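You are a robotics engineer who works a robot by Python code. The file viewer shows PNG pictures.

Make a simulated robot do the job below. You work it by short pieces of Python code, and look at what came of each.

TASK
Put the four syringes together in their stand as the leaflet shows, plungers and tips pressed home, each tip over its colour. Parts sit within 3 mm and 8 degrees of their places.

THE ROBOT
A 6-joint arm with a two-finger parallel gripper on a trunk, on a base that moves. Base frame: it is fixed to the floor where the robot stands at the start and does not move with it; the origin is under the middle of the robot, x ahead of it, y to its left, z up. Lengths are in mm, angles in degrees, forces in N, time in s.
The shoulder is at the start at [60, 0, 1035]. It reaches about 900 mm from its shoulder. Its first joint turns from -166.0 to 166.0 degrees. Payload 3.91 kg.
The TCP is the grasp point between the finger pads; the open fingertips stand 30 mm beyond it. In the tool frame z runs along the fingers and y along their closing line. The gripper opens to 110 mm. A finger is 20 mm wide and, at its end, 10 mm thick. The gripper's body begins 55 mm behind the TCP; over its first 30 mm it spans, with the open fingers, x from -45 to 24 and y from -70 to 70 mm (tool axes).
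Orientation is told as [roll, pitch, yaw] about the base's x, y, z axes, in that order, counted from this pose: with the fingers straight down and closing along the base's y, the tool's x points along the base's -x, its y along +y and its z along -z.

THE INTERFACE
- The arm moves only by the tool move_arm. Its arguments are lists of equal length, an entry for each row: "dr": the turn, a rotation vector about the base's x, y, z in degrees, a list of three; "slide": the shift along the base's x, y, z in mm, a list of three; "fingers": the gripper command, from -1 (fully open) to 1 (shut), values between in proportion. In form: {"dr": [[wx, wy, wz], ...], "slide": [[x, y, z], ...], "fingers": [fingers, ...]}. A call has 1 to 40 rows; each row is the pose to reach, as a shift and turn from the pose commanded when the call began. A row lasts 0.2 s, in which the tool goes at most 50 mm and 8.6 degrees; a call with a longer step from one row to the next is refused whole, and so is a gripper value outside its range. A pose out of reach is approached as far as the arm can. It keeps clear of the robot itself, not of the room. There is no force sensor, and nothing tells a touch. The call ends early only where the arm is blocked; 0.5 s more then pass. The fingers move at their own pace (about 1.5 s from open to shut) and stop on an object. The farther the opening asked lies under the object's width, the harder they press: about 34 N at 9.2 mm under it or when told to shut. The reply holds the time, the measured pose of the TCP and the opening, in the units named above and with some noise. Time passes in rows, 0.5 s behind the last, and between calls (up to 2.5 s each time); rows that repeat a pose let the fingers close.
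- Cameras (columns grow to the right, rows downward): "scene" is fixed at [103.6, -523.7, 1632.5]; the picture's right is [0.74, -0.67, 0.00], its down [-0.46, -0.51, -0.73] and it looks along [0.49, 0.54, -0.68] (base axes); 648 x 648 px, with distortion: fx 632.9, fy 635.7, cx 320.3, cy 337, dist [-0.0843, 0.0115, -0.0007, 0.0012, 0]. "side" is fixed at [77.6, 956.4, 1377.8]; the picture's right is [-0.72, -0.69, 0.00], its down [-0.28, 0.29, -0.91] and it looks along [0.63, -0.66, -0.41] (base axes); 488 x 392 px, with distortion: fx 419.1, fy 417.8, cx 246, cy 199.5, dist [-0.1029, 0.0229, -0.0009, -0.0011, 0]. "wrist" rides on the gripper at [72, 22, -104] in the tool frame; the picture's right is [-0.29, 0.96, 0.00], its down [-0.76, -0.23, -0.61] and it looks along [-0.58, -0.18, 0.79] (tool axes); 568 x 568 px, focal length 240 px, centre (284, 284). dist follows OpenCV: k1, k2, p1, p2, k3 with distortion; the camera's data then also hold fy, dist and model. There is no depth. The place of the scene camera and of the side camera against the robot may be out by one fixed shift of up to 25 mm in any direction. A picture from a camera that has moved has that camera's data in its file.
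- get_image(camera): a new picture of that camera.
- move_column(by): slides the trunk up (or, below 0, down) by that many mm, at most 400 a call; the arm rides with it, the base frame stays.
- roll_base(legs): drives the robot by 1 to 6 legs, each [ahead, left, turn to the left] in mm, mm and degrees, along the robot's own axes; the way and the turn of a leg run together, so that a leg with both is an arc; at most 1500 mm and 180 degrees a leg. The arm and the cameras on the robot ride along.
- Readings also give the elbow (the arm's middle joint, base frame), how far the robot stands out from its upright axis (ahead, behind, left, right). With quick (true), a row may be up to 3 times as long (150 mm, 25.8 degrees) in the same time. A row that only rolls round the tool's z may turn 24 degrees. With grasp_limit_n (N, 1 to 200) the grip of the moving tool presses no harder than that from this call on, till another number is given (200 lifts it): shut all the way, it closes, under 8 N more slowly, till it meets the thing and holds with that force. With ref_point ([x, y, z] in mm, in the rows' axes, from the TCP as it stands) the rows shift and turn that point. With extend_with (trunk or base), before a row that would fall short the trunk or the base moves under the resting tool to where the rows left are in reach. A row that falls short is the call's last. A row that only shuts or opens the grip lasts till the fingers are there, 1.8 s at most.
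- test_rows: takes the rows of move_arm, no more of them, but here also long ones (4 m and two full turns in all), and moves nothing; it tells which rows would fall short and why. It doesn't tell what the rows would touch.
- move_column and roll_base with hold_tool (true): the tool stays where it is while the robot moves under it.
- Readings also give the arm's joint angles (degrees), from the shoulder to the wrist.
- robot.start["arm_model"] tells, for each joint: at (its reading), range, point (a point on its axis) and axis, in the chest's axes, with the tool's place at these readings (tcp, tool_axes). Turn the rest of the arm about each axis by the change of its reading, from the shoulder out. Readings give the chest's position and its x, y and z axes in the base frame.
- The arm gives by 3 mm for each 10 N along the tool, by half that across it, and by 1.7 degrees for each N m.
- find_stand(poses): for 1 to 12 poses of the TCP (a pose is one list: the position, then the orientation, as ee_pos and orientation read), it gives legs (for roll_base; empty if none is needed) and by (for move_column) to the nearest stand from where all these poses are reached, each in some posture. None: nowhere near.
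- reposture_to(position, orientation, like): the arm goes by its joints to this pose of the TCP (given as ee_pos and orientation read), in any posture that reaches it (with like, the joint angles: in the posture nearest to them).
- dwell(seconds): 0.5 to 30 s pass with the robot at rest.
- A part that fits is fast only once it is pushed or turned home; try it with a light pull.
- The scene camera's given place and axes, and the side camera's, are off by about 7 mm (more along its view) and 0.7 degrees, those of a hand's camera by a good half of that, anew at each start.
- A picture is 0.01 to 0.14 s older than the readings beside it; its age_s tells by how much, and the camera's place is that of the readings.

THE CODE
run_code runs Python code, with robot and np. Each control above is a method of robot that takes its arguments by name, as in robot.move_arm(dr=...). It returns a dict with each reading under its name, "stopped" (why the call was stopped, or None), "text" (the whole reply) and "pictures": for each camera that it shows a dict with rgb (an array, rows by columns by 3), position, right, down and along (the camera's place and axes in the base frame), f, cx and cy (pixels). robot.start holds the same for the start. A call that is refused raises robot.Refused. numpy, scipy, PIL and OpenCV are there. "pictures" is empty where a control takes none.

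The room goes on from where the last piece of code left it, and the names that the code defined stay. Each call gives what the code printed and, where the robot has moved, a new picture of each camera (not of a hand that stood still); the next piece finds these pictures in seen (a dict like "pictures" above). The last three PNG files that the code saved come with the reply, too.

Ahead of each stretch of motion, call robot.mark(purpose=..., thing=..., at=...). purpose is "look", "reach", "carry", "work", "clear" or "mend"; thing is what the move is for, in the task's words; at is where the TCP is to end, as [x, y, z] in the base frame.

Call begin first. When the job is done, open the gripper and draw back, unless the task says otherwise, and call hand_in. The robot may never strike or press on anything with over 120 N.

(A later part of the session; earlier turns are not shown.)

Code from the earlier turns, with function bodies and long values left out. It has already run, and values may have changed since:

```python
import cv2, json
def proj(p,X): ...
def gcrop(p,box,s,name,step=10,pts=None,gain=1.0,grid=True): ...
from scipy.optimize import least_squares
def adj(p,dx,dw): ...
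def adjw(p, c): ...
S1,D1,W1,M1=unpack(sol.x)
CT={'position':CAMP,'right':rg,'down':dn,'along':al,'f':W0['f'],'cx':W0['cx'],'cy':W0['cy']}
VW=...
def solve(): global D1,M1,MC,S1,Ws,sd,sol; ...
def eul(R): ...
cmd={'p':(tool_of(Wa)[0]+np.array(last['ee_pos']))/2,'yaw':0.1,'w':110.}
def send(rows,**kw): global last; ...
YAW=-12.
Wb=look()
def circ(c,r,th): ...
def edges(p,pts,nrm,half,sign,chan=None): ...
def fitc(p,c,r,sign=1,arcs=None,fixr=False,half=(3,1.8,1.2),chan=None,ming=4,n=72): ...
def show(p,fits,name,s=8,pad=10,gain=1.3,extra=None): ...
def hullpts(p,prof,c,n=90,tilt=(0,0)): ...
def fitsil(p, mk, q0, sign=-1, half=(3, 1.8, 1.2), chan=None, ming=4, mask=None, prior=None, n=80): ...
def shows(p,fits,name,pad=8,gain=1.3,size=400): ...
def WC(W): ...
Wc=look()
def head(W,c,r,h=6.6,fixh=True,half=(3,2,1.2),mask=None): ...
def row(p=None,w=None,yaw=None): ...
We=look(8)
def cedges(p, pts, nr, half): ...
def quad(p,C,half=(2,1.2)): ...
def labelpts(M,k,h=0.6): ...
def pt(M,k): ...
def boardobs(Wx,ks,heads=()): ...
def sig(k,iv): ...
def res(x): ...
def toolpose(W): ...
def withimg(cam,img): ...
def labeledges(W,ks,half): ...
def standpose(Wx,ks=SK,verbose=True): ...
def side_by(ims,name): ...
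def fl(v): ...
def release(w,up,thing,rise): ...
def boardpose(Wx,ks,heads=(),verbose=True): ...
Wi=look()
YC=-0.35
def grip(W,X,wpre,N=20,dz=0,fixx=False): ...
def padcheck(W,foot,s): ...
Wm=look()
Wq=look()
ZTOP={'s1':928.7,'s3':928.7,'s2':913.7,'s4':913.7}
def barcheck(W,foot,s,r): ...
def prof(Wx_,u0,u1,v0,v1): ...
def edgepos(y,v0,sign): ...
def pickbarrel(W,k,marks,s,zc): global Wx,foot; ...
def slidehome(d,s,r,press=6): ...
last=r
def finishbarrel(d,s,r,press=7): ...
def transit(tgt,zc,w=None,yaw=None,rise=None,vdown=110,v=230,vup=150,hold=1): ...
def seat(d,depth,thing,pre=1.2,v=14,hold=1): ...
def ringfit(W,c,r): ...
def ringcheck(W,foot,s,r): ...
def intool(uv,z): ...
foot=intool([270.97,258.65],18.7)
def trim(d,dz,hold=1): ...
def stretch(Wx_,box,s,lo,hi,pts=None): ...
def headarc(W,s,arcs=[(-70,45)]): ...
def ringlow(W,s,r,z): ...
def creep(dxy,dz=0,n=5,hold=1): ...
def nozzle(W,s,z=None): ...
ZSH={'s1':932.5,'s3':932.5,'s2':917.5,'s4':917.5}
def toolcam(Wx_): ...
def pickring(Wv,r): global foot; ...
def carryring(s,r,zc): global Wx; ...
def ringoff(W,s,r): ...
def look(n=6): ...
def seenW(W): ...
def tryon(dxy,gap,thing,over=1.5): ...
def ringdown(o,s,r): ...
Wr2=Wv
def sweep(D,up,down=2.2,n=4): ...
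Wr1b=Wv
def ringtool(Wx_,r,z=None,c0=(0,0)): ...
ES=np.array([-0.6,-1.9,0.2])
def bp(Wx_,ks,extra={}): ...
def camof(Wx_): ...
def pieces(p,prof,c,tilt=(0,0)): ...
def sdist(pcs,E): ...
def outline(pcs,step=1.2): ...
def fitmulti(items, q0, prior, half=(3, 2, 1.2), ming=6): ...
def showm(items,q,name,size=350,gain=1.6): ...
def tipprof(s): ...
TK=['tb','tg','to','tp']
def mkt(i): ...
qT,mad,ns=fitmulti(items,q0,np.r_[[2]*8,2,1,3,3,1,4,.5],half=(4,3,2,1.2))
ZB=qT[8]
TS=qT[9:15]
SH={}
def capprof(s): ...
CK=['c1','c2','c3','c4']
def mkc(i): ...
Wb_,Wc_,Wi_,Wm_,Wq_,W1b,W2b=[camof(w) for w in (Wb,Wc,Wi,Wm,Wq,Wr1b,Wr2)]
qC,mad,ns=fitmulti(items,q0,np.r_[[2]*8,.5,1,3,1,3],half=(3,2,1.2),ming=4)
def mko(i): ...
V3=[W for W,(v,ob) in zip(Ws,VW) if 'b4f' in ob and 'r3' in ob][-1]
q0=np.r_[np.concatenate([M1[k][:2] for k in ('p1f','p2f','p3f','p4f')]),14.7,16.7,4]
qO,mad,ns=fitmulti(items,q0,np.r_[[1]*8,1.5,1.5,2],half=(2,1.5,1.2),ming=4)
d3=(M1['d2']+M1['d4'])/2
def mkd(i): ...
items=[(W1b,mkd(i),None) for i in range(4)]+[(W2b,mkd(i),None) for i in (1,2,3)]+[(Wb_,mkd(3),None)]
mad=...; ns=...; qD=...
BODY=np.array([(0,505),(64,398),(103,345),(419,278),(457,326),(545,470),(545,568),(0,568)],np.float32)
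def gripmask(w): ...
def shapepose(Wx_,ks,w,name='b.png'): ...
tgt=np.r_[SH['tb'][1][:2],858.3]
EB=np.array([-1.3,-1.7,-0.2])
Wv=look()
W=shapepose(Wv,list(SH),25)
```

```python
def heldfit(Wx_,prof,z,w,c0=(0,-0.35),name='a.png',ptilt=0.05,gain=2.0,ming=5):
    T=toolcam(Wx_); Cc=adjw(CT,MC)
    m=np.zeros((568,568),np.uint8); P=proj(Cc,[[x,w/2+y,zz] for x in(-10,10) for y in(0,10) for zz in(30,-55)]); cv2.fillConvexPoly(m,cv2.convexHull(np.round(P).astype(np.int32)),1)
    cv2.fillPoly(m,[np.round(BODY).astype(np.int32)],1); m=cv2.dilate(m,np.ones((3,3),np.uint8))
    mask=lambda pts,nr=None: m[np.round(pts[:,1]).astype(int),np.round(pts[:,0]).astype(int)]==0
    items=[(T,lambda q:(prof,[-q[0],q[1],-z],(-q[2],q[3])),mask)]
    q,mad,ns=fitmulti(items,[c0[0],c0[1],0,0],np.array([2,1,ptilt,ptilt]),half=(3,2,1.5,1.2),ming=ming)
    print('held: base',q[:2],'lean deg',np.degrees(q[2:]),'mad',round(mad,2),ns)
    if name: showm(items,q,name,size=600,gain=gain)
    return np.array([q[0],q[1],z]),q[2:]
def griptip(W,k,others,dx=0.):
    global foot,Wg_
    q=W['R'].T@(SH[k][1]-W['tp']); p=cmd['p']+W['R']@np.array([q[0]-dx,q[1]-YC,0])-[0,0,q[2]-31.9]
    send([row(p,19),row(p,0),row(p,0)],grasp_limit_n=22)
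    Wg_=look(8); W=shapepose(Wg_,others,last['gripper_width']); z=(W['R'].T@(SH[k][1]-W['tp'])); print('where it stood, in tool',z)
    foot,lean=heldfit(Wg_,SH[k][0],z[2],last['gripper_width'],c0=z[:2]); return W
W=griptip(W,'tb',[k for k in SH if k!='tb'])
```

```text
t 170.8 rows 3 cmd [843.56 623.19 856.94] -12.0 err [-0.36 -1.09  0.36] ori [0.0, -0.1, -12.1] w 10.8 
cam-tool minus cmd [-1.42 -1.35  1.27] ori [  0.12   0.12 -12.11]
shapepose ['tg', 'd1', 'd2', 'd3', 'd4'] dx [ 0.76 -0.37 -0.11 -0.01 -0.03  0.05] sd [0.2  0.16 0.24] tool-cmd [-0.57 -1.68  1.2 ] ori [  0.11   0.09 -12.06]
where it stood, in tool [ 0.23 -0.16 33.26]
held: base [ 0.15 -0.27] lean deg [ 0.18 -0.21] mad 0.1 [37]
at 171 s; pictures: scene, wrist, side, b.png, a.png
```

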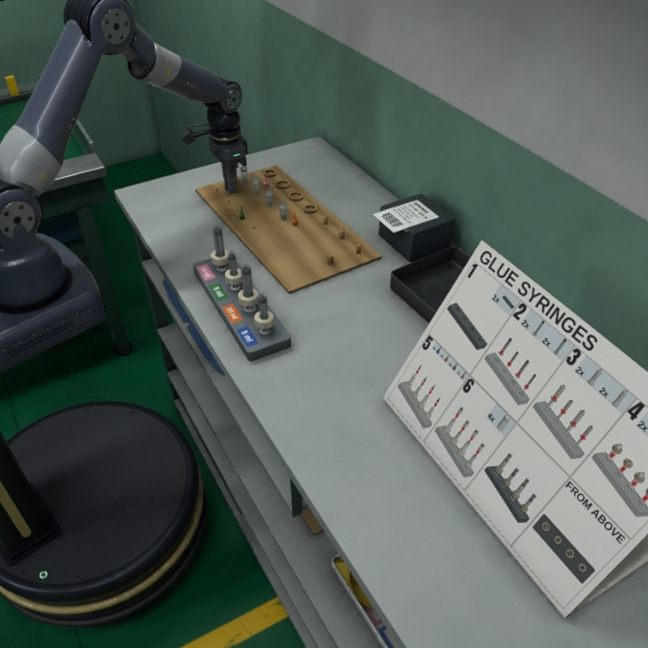

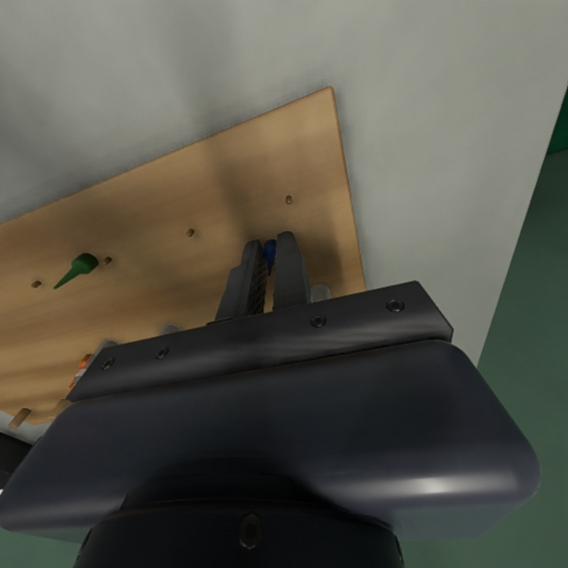

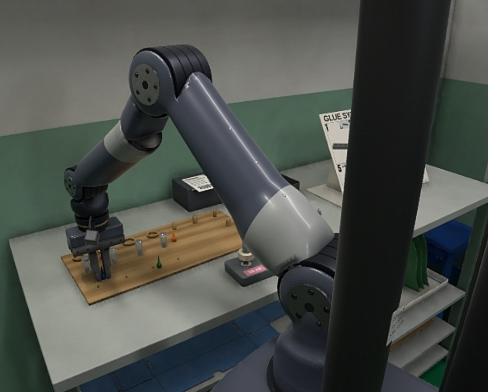

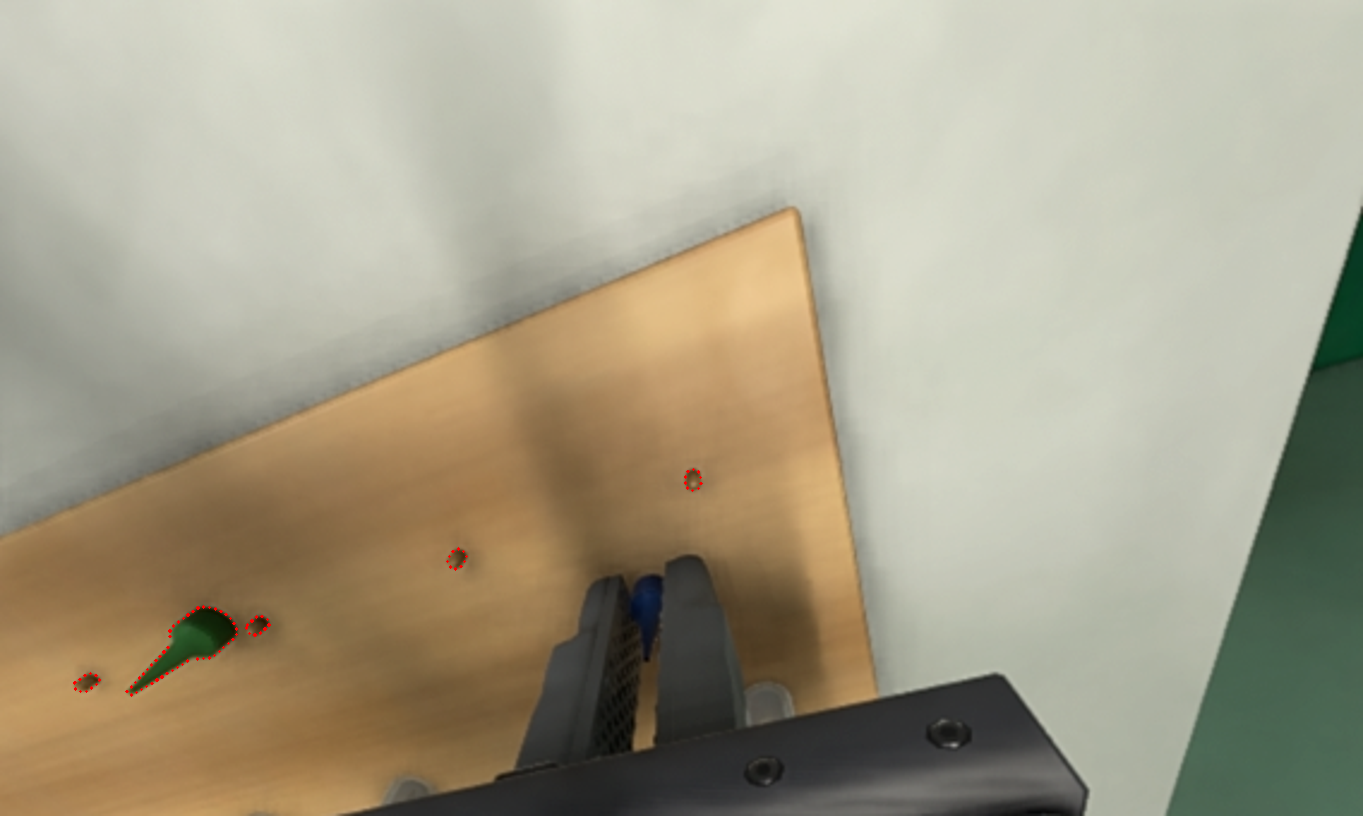

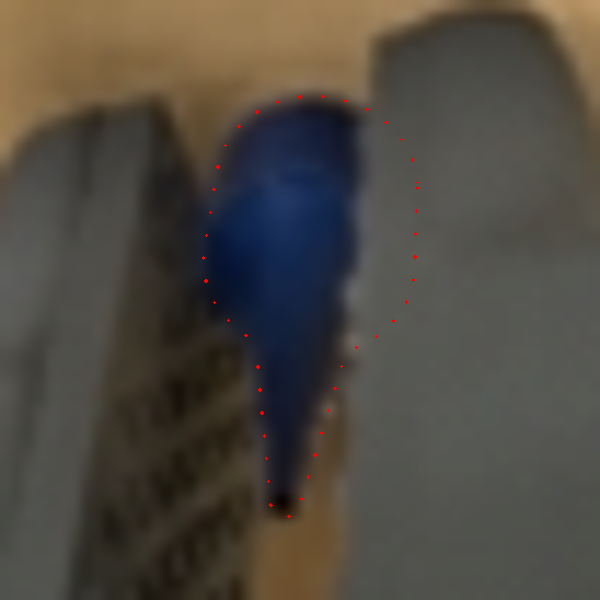

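```python
print(cmd,foot,M1,ZSH,ZTOP,YC,EB,ES)
for k in SH: print(k,SH[k])
from PIL import Image
p=robot.get_image(camera='wrist')['pictures']['wrist']; Image.fromarray(p['rgb']).resize((1136,1136),Image.LANCZOS).save('w.png')
p=robot.get_image(camera='scene')['pictures']['scene']; Image.fromarray(p['rgb']).resize((1296,1296),Image.LANCZOS).save('s.png')
```

```text
{'p': array([843.56, 623.19, 856.94]), 'yaw': np.float64(-12.0), 'w': np.float64(0.0)} [ 0.15 -0.27 33.26] {'p1h': array([962.19, 619.73, 899.23]), 'p1f': array([962.2 , 619.75, 828.45]), 'p2h': array([950.58, 555.86, 914.13]), 'p2f': array([950.53, 555.84, 828.44]), 'p3h': array([938.86, 491.87, 914.12]), 'p3f': array([938.85, 491.8 , 828.46]), 'p4h': array([927.08, 427.97, 899.21]), 'p4f': array([927.04, 427.87, 828.46]), 'c1': array([892.85, 632.31, 860.21]), 'c2': array([881.49, 568.19, 860.21]), 'c3': array([869.77, 504.22, 860.21]), 'c4': array([858.1 , 440.86, 860.21]), 'tb': array([842.29, 621.63, 829.47]), 'tp': array([918.99, 579.37, 829.47]), 'tg': array([790.1 , 505.09, 829.47]), 'to': array([862.27, 405.92, 829.47]), 'r1': array([827.7 , 540.84, 839.31]), 'r2': array([822.42, 455.2 , 839.35]), 'r3': array([782.49, 343.08, 839.33]), 'r4': array([842.  , 293.46, 839.32]), 'd1': array([819.64, 645.82, 827.04]), 'd2': array([808.22, 581.87, 827.05]), 'd4': array([784.82, 454.14, 827.05]), 'k1': array([784.6 , 686.28, 822.72]), 'k2': array([702.14, 236.71, 822.71]), 'b1f': array([915.25, 364.01, 826.5 ]), 'b2f': array([903.52, 300.18, 826.49]), 'b3f': array([891.83, 236.28, 826.47]), 'b4f': array([823.12, 248.81, 826.48]), 'b2t': array([903.51, 300.17, 910.21]), 'b3t': array([891.82, 236.29, 894.38]), 's1': array([641.05, 370.64, 838.52]), 's2': array([623.95, 302.77, 838.53]), 's3': array([606.82, 234.9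 , 838.53]), 's4': array([589.72, 167.03, 838.53])} {'s1': 932.5, 's3': 932.5, 's2': 917.5, 's4': 917.5} {'s1': 928.7, 's3': 928.7, 's2': 913.7, 's4': 913.7} -0.35 [-1.3 -1.7 -0.2] [-0.6 -1.9  0.2]
tb ([[(0, np.float64(5.810924194508526)), (np.float64(8.960721717036126), np.float64(5.810924194508526)), (np.float64(13.319106047518106), np.float64(2.8383292753223968))], [(np.float64(13.319106047518106), np.float64(2.8383292753223968)), (np.float64(31.845772304880104), np.float64(0.6984202465109351))]], array([842.69, 621.47, 824.87]))
tg ([[(0, np.float64(5.810924194508526)), (np.float64(8.960721717036126), np.float64(5.810924194508526)), (np.float64(13.319106047518106), np.float64(2.8383292753223968))], [(np.float64(13.319106047518106), np.float64(2.8383292753223968)), (np.float64(31.845772304880104), np.float64(0.6984202465109351))]], array([790.46, 505.  , 824.87]))
to ([[(0, np.float64(5.810924194508526)), (np.float64(8.960721717036126), np.float64(5.810924194508526)), (np.float64(13.319106047518106), np.float64(2.8383292753223968))], [(np.float64(13.319106047518106), np.float64(2.8383292753223968)), (np.float64(31.845772304880104), np.float64(0.6984202465109351))]], array([862.3 , 406.2 , 824.87]))
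tp ([[(0, np.float64(5.810924194508526)), (np.float64(8.960721717036126), np.float64(5.810924194508526)), (np.float64(13.319106047518106), np.float64(2.8383292753223968))], [(np.float64(13.319106047518106), np.float64(2.8383292753223968)), (np.float64(31.845772304880104), np.float64(0.6984202465109351))]], array([919.35, 579.77, 824.87]))
c1 ([[(0, np.float64(8.154568467220924)), (np.float64(30.99999282831888), np.float64(8.154568467220924))], [(np.float64(30.99999282831888), np.float64(8.315791232836286)), (np.float64(37.21057331978138), np.float64(8.315791232836286))]], array([893.49, 632.23, 824.7 ]))
c2 ([[(0, np.float64(8.154568467220924)), (np.float64(30.99999282831888), np.float64(8.154568467220924))], [(np.float64(30.99999282831888), np.float64(8.315791232836286)), (np.float64(37.21057331978138), np.float64(8.315791232836286))]], array([881.81, 568.24, 824.7 ]))
c3 ([[(0, np.float64(8.154568467220924)), (np.float64(30.99999282831888), np.float64(8.154568467220924))], [(np.float64(30.99999282831888), np.float64(8.315791232836286)), (np.float64(37.21057331978138), np.float64(8.315791232836286))]], array([870.11, 504.45, 824.7 ]))
c4 ([[(0, np.float64(8.154568467220924)), (np.float64(30.99999282831888), np.float64(8.154568467220924))], [(np.float64(30.99999282831888), np.float64(8.315791232836286)), (np.float64(37.21057331978138), np.float64(8.315791232836286))]], array([858.42, 440.61, 824.7 ]))
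d1 ([[(0, np.float64(1.8145752898989906)), (np.float64(4.348361092734377), np.float64(1.8145752898989906)), (np.float64(5.348361092734377), np.float64(0.9980164094444449))]], array([819.83, 645.94, 824.87]))
d2 ([[(0, np.float64(1.8145752898989906)), (np.float64(4.348361092734377), np.float64(1.8145752898989906)), (np.float64(5.348361092734377), np.float64(0.9980164094444449))]], array([808.14, 581.83, 824.87]))
d3 ([[(0, np.float64(1.8145752898989906)), (np.float64(4.348361092734377), np.float64(1.8145752898989906)), (np.float64(5.348361092734377), np.float64(0.9980164094444449))]], array([796.45, 517.96, 824.87]))
d4 ([[(0, np.float64(1.8145752898989906)), (np.float64(4.348361092734377), np.float64(1.8145752898989906)), (np.float64(5.348361092734377), np.float64(0.9980164094444449))]], array([784.73, 454.04, 824.87]))
at 171 s; pictures: w.png, s.png
```

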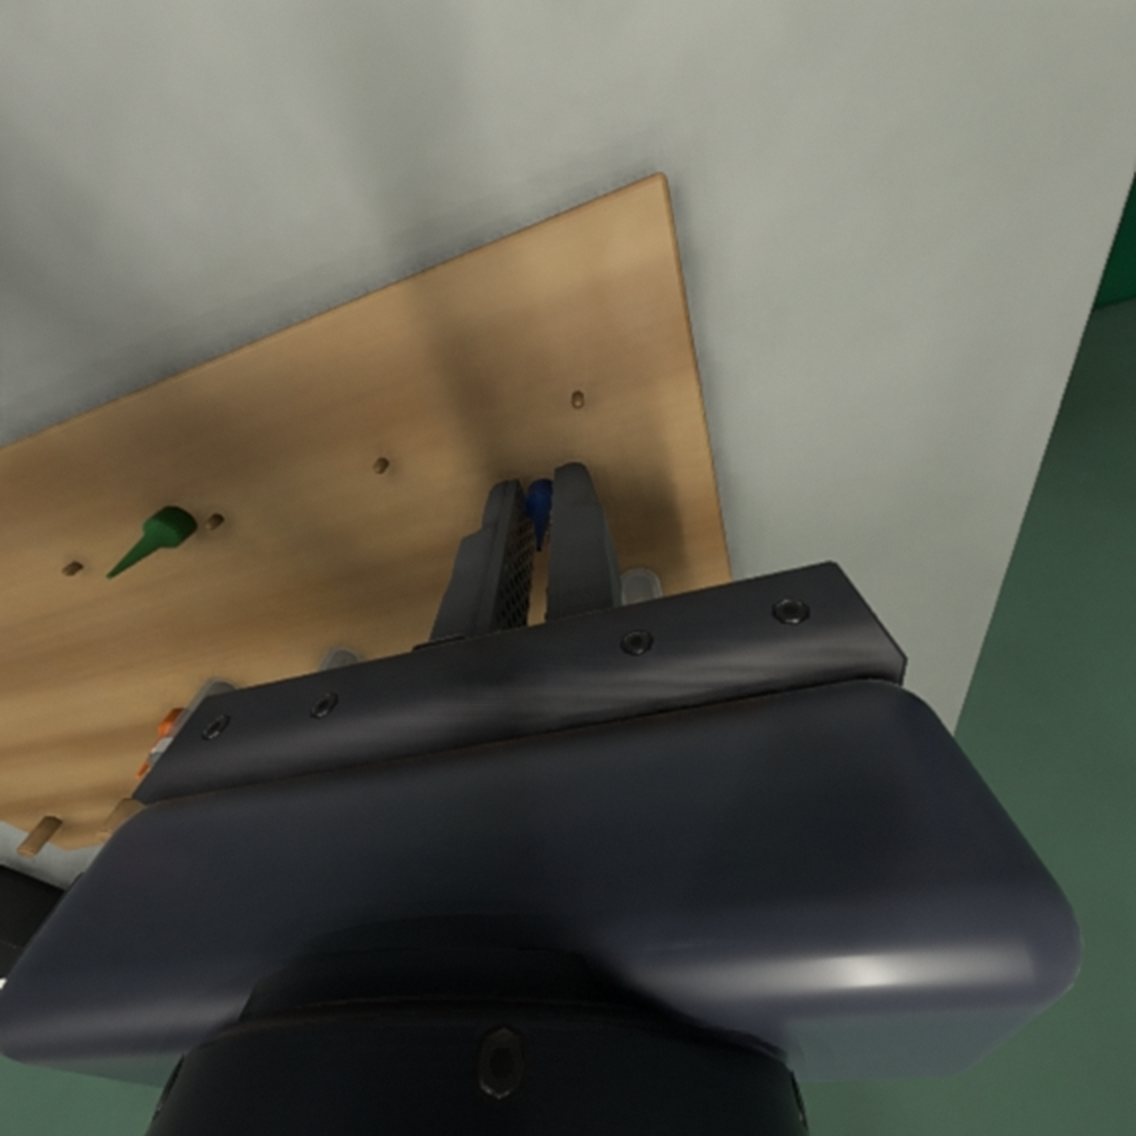

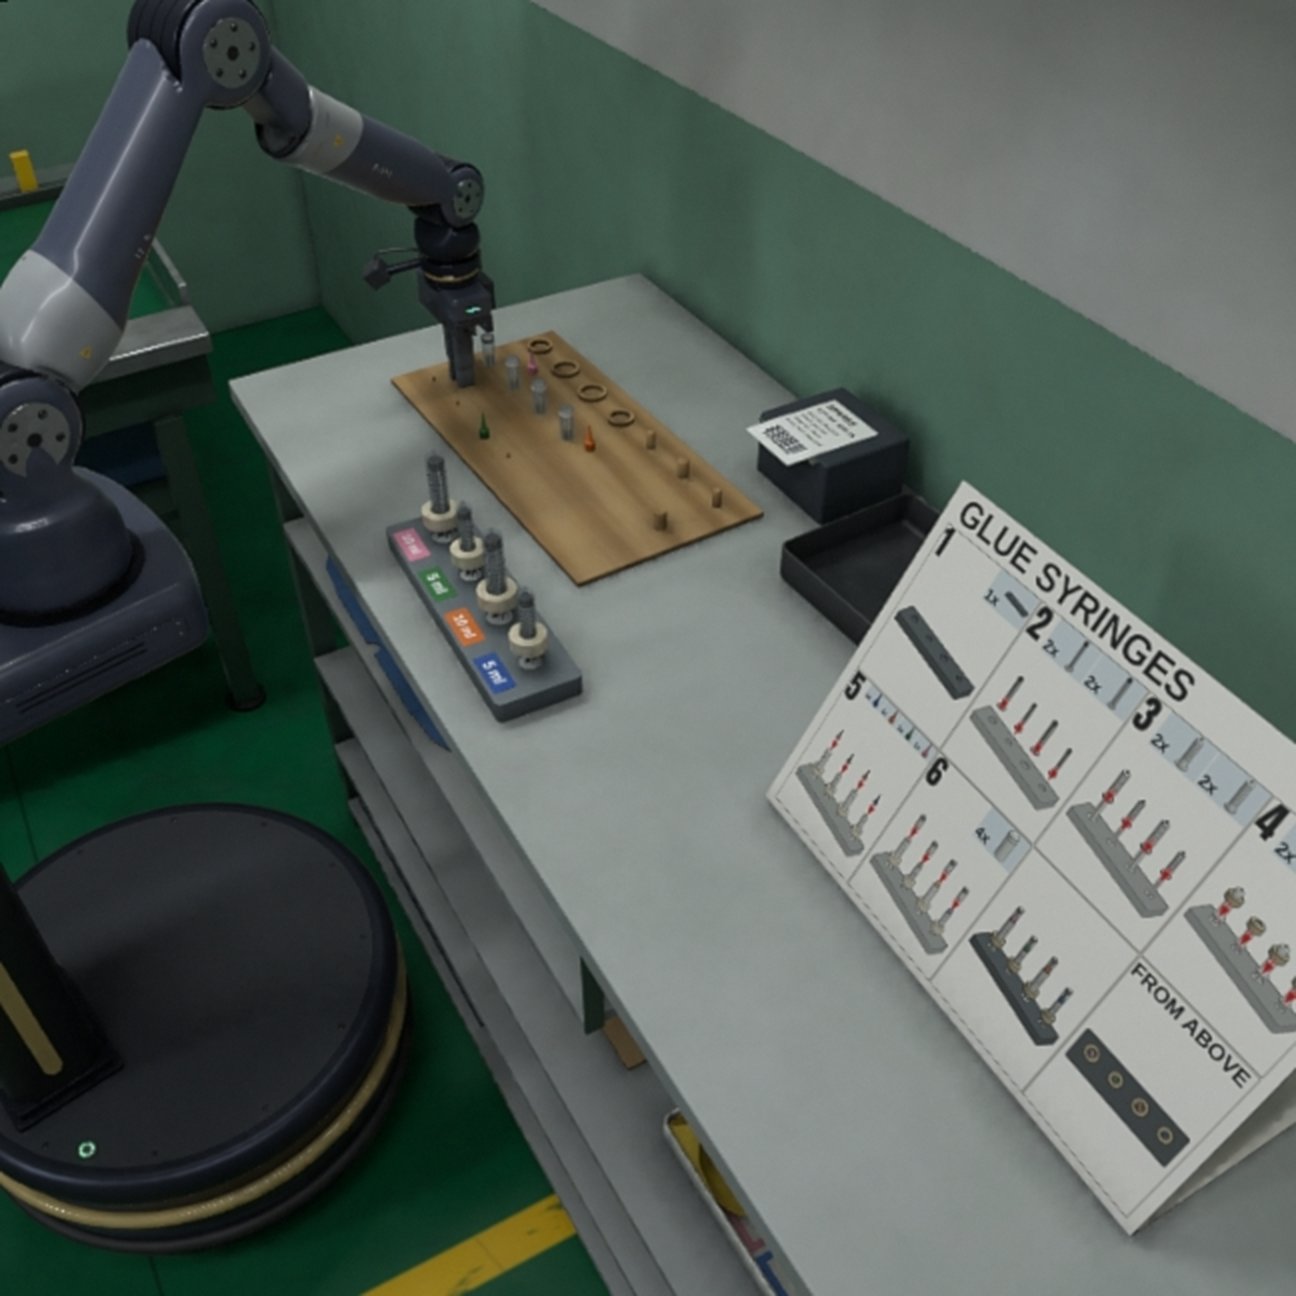

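```python
ZN={s:ZSH[s]+6.1 for s in ZSH}
def Rtool(yaw):
    c,s=np.cos(np.radians(yaw)),np.sin(np.radians(yaw))
    return np.array([[c,-s,0],[s,c,0],[0,0,1]])@np.diag([-1,1,-1.])
def heldover(s,Wx=None,name='a.png',prof=None,ztop=None):
    Wx=look(8) if Wx is None else Wx
    W=standpose(Wx); hp=W['tp']+W['R']@foot
    d=hp-np.r_[M1[s][:2],ZN[s] if ztop is None else ztop]; print('held base - target',d)
    return W,d
s='s4'
tgt=np.r_[M1[s][:2],ZN[s]+3]-Rtool(YAW)@foot-np.array([-0.8,-1.8,0])
robot.mark(purpose='carry',thing='blue tip',at=fl(tgt))
transit(tgt,(tgt[2]+22,tgt[2]+38),rise=(8,70),vdown=70,hold=2)
W,d=heldover(s)
hp=W['tp']+W['R']@foot
uv=proj(W,hp)[0]; u,v=int(uv[0]),int(uv[1]); print(uv)
pts=np.r_[proj(W,circ(np.r_[M1[s][:2],ZSH[s]],7.5,np.linspace(0,6.28,40))),proj(W,circ(np.r_[M1[s][:2],ZN[s]],2,np.linspace(0,6.28,20))),proj(W,circ(hp,5.8,np.linspace(0,6.28,30)))]
side_by([gcrop(W,(u-30,v-35,u+30,v+35),11,None,grid=False,gain=1.8),gcrop(W,(u-30,v-35,u+30,v+35),11,None,grid=False,gain=1.8,pts=pts)],'a.png')
```

```text
t 175.1 rows 21 cmd [590.72 169.07 959.86] -12.0 err [-1.82 -2.37  0.14] ori [0.0, -0.1, -12.1] w 10.6 
cam-tool minus cmd [-1.89 -3.02  0.31] ori [  0.01   0.18 -12.05]
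standpose dx [ 0.28  0.7  -0.13  0.04 -0.02 -0.04] mad 0.1 270 tool-cmd [-1.61 -2.28  0.17] ori [  0.06   0.17 -12.09]
held base - target [-0.9  -0.42  3.17]
[271.98 246.76]
at 175 s; pictures: scene, wrist, side, a.png
```

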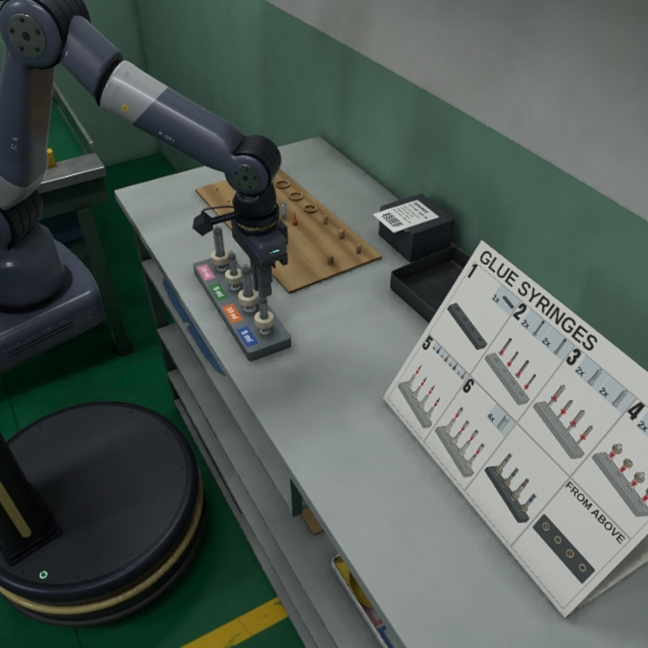

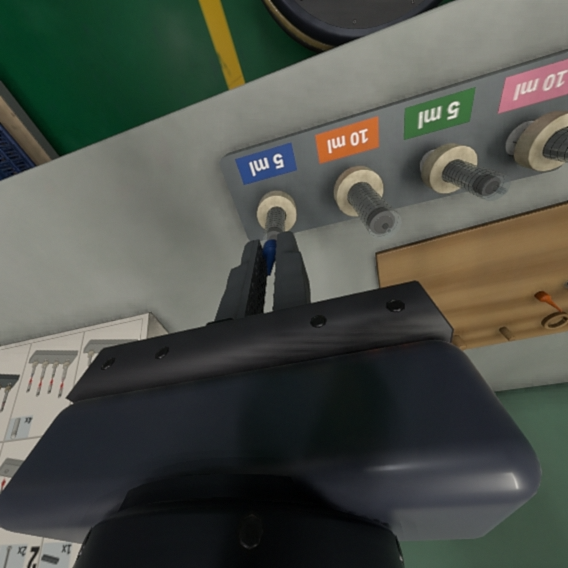

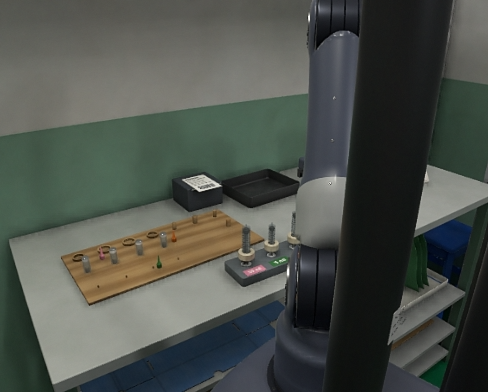

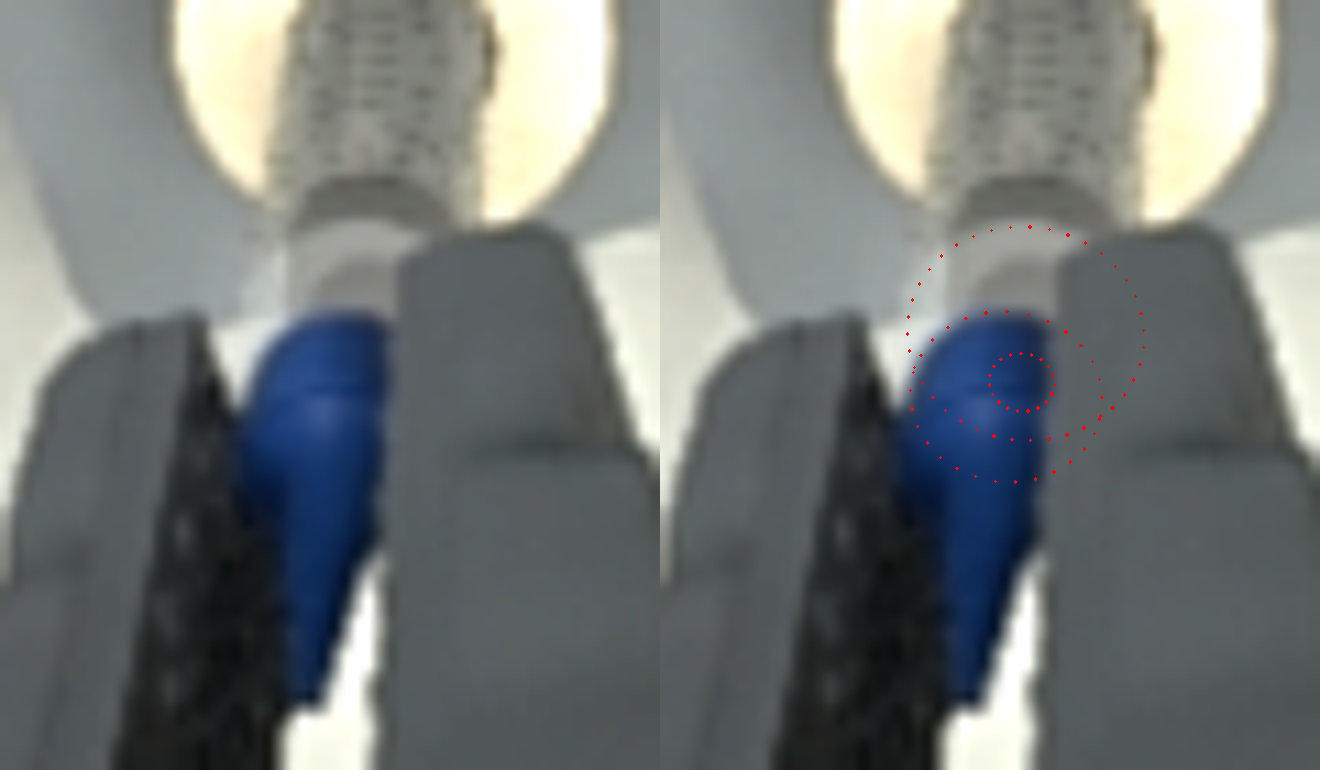

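```python
def shownoz(W,s,name='a.png',rb=None):
    hp=W['tp']+W['R']@foot; uv=proj(W,hp)[0]; u,v=int(uv[0]),int(uv[1]); rb=9.5 if s in('s1','s3') else 7.5
    pts=np.r_[proj(W,circ(np.r_[M1[s][:2],ZSH[s]],rb,np.linspace(0,6.28,40))),proj(W,circ(hp,5.8,np.linspace(0,6.28,30)))]
    side_by([gcrop(W,(u-30,v-35,u+30,v+35),11,None,grid=False,gain=1.8),gcrop(W,(u-30,v-35,u+30,v+35),11,None,grid=False,gain=1.8,pts=pts)],name)
tryon(-d[:2],d[2],'blue tip',over=2.0)
W,d=heldover(s); shownoz(W,s)
```

```text
t 176.4 rows 6 cmd [591.62 169.48 954.69] -12.0 err [-0.82 -1.78  1.41] ori [0.0, -0.2, -12.1] w 10.6 
cam-tool minus cmd [-1.51 -2.88  0.81] ori [ -0.03   0.09 -11.99]
standpose dx [ 0.37  1.19 -0.24  0.08 -0.02 -0.08] mad 0.1 267 tool-cmd [-1.17 -1.63  0.54] ori [  0.06   0.08 -12.08]
held base - target [ 0.5   0.63 -1.64]
at 176 s; pictures: scene, wrist, side, a.png
```

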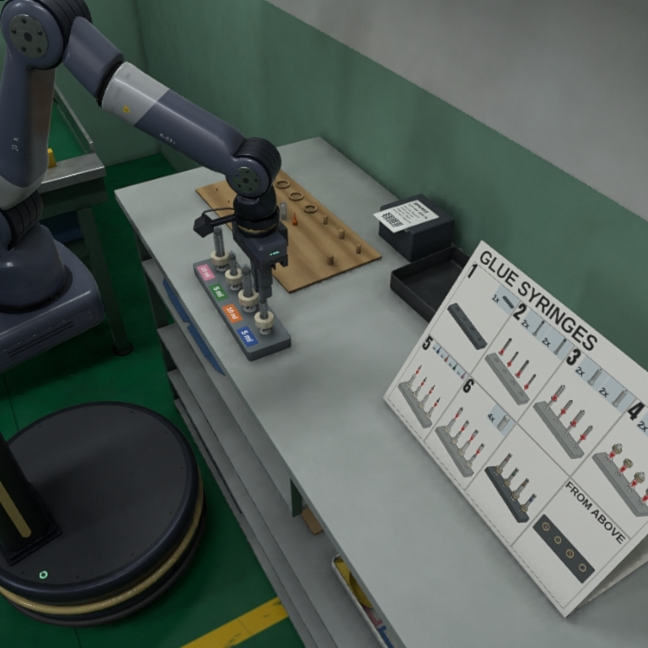

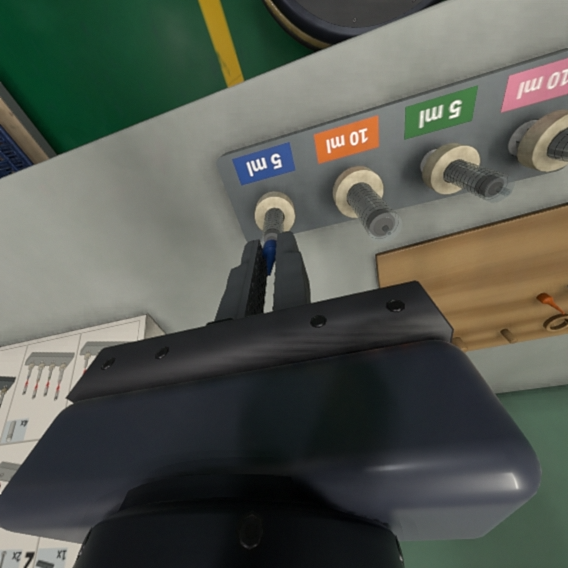

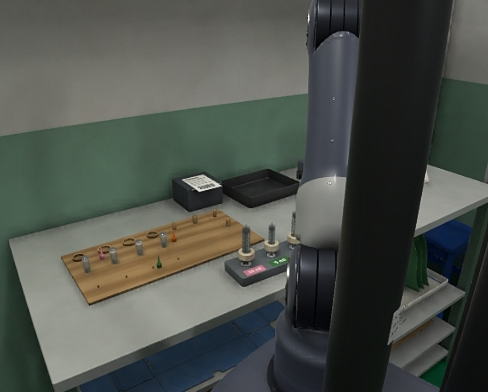

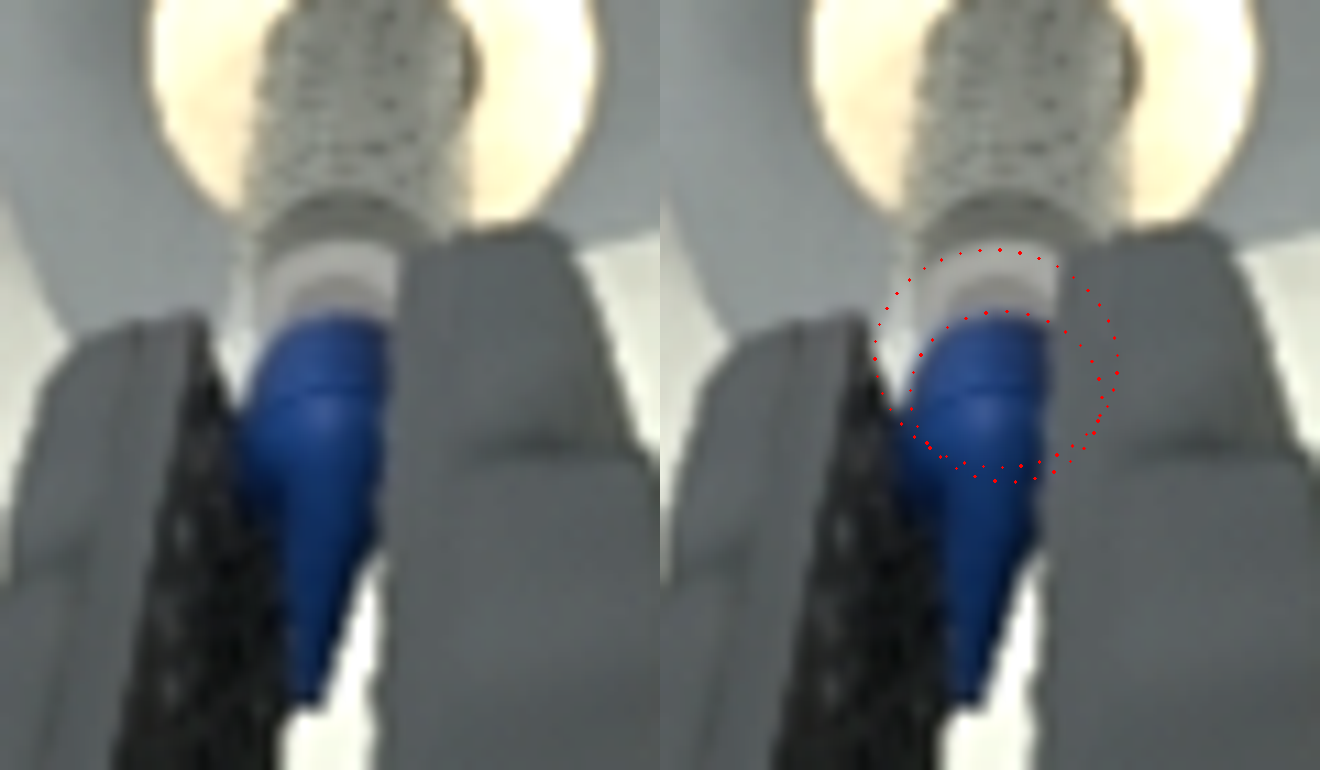

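```python
robot.mark(purpose='work',thing='blue tip',at=fl(cmd['p']+[-d[0],-d[1],-4]))
p=cmd['p']+[-d[0],-d[1],0]
send([row(p+[0,0,-0.2]),row(p-[0,0,1]),row(p-[0,0,2.2]),row(p-[0,0,3.5]),row(p-[0,0,3.5])])
W,d=heldover(s); shownoz(W,s)
```

```text
t 177.6 rows 5 cmd [591.12 168.85 951.19] -12.0 err [-1.72 -2.05  0.51] ori [0.0, -0.2, -12.1] w 10.6 
cam-tool minus cmd [-2.54 -2.33  1.72] ori [  0.06   0.05 -12.19]
standpose dx [ 1.07  0.5   0.23 -0.01 -0.1   0.09] mad 0.1 263 tool-cmd [-1.21 -1.76  2.07] ori [  0.07  -0.05 -12.1 ]
held base - target [ 0.03 -0.14 -3.6 ]
at 178 s; pictures: scene, wrist, side, a.png
```

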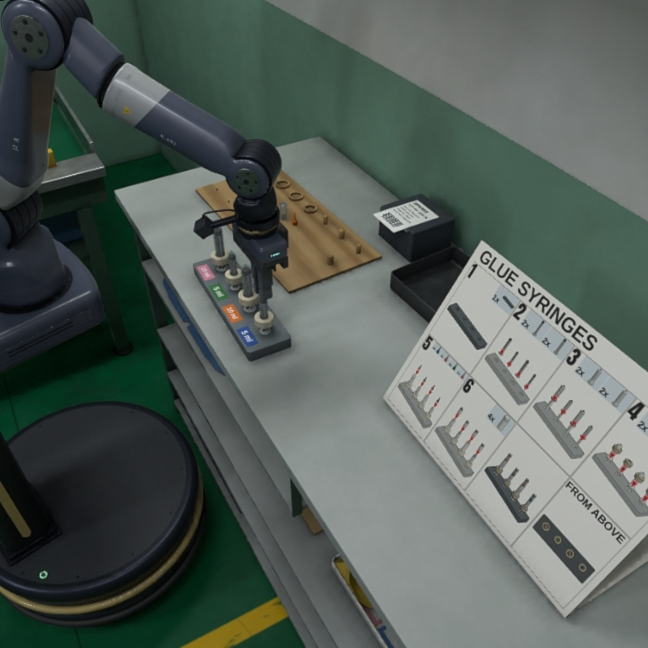

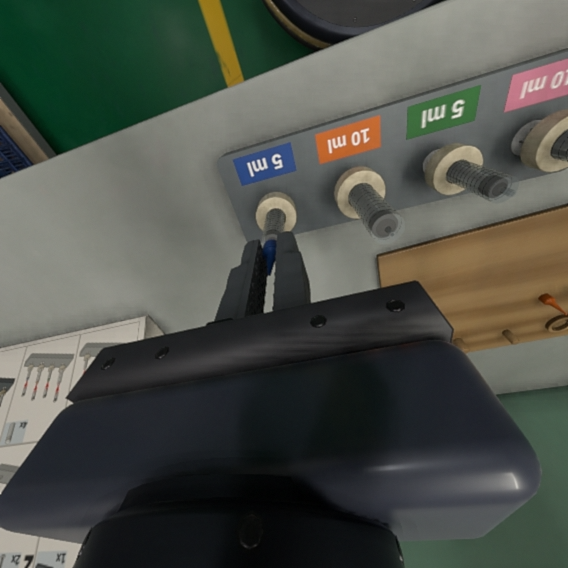

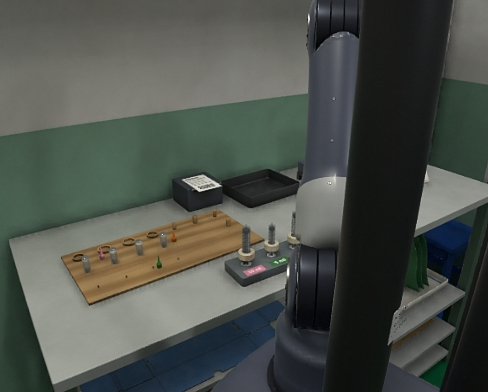

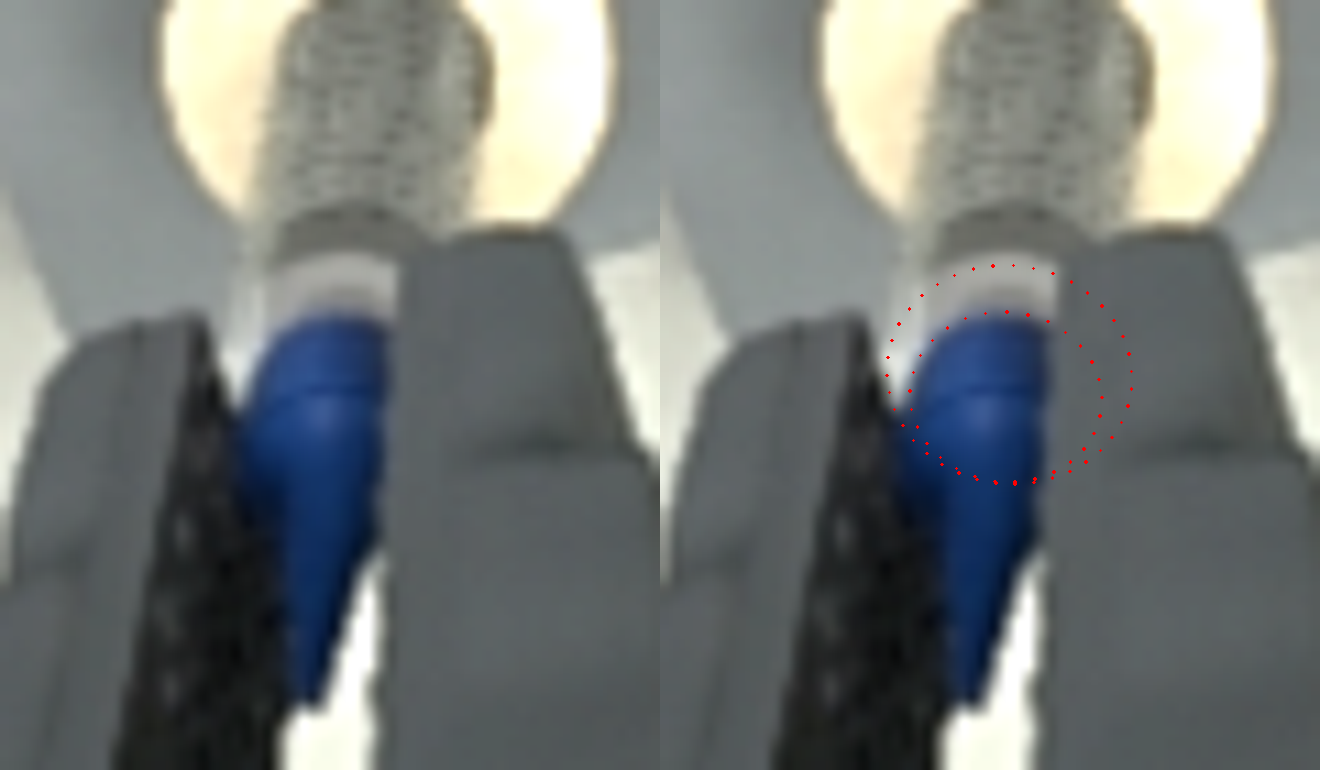

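```python
seat([0,0],7.0,'blue tip',pre=1.5,v=10,hold=1)
W,d=heldover(s); shownoz(W,s)
```

```text
t 178.9 rows 6 cmd [591.12 168.85 944.19] -12.0 err [-0.12 -2.25  5.21] ori [-0.2, -0.3, -12.1] w 10.6 
cam-tool minus cmd [-1.54 -1.97  5.43] ori [ -0.02  -0.09 -12.05]
standpose dx [ 0.62  0.29 -0.04 -0.05 -0.05 -0.04] mad 0.1 259 tool-cmd [-0.87 -1.83  5.48] ori [ -0.07  -0.14 -12.09]
held base - target [ 0.41 -0.3  -7.19]
at 179 s; pictures: scene, wrist, side, a.png
```

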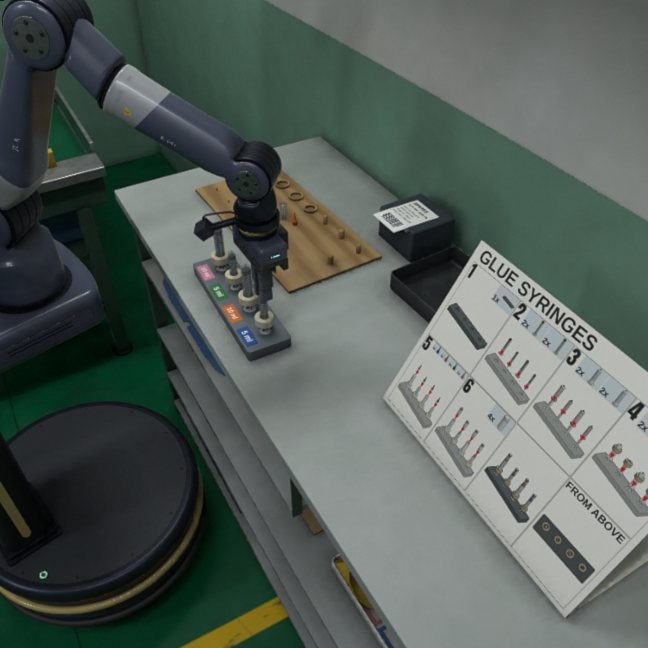

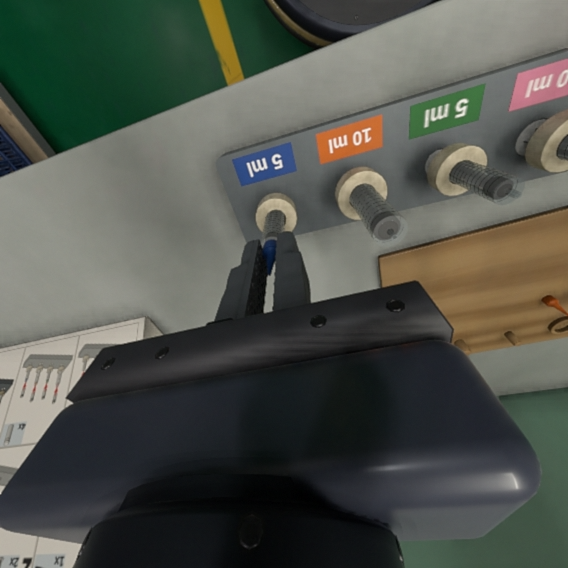

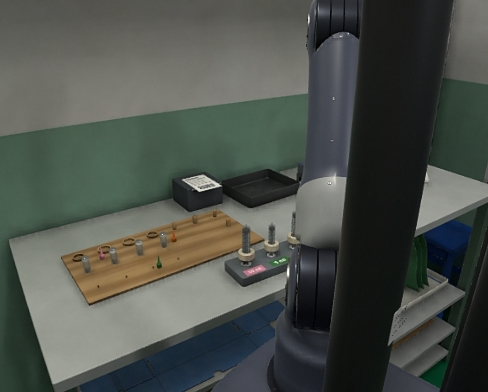

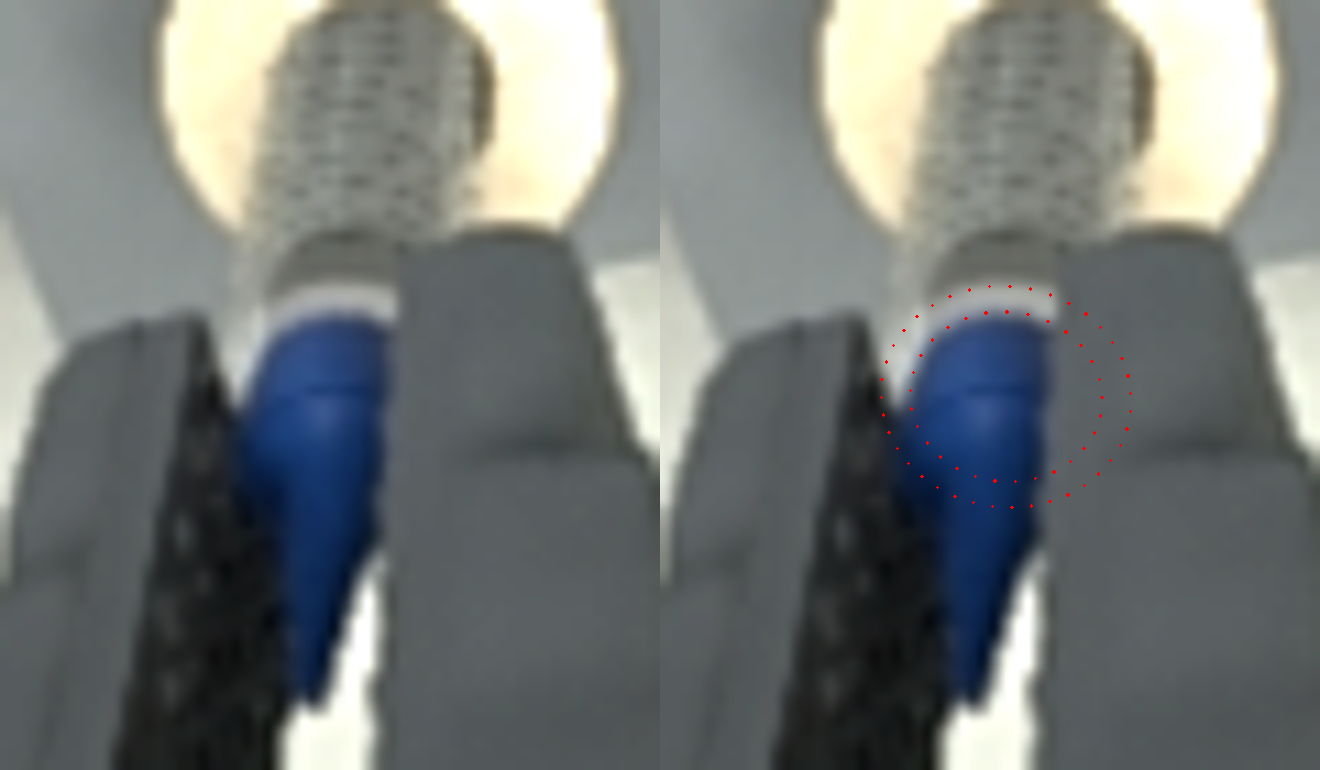

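```python
Wp=W
robot.mark(purpose='work',thing='blue tip',at=fl(cmd['p']+[0,0,10]))
p=cmd['p'].copy(); send([row(p+[0,0,z]) for z in(3,6,8.5,10,10)])
W,d=heldover(s)
uv=proj(W,W['tp']+W['R']@foot)[0]; u,v=int(uv[0]),int(uv[1])
def ringpts(W,s,dz=0): return proj(W,circ(np.r_[M1[s][:2],870.2+dz],7.5,np.linspace(0,6.28,40)))
side_by([gcrop(X,(u-35,v-65,u+35,v+35),9,None,grid=False,gain=1.5) for X in (Wp,W)],'a.png')
```

```text
t 179.9 rows 5 cmd [591.12 168.85 954.19] -12.0 err [-1.12 -2.55 -0.29] ori [0.1, -0.1, -12.1] w 10.6 
cam-tool minus cmd [-1.72 -2.67 -1.02] ori [  0.12   0.15 -12.08]
standpose dx [ 0.61  0.46  0.39  0.01 -0.06 -0.  ] mad 0.1 264 tool-cmd [-0.99 -2.2  -0.57] ori [  0.14   0.09 -12.09]
held base - target [ 0.18 -0.52 -3.25]
at 180 s; pictures: scene, wrist, side, a.png
```

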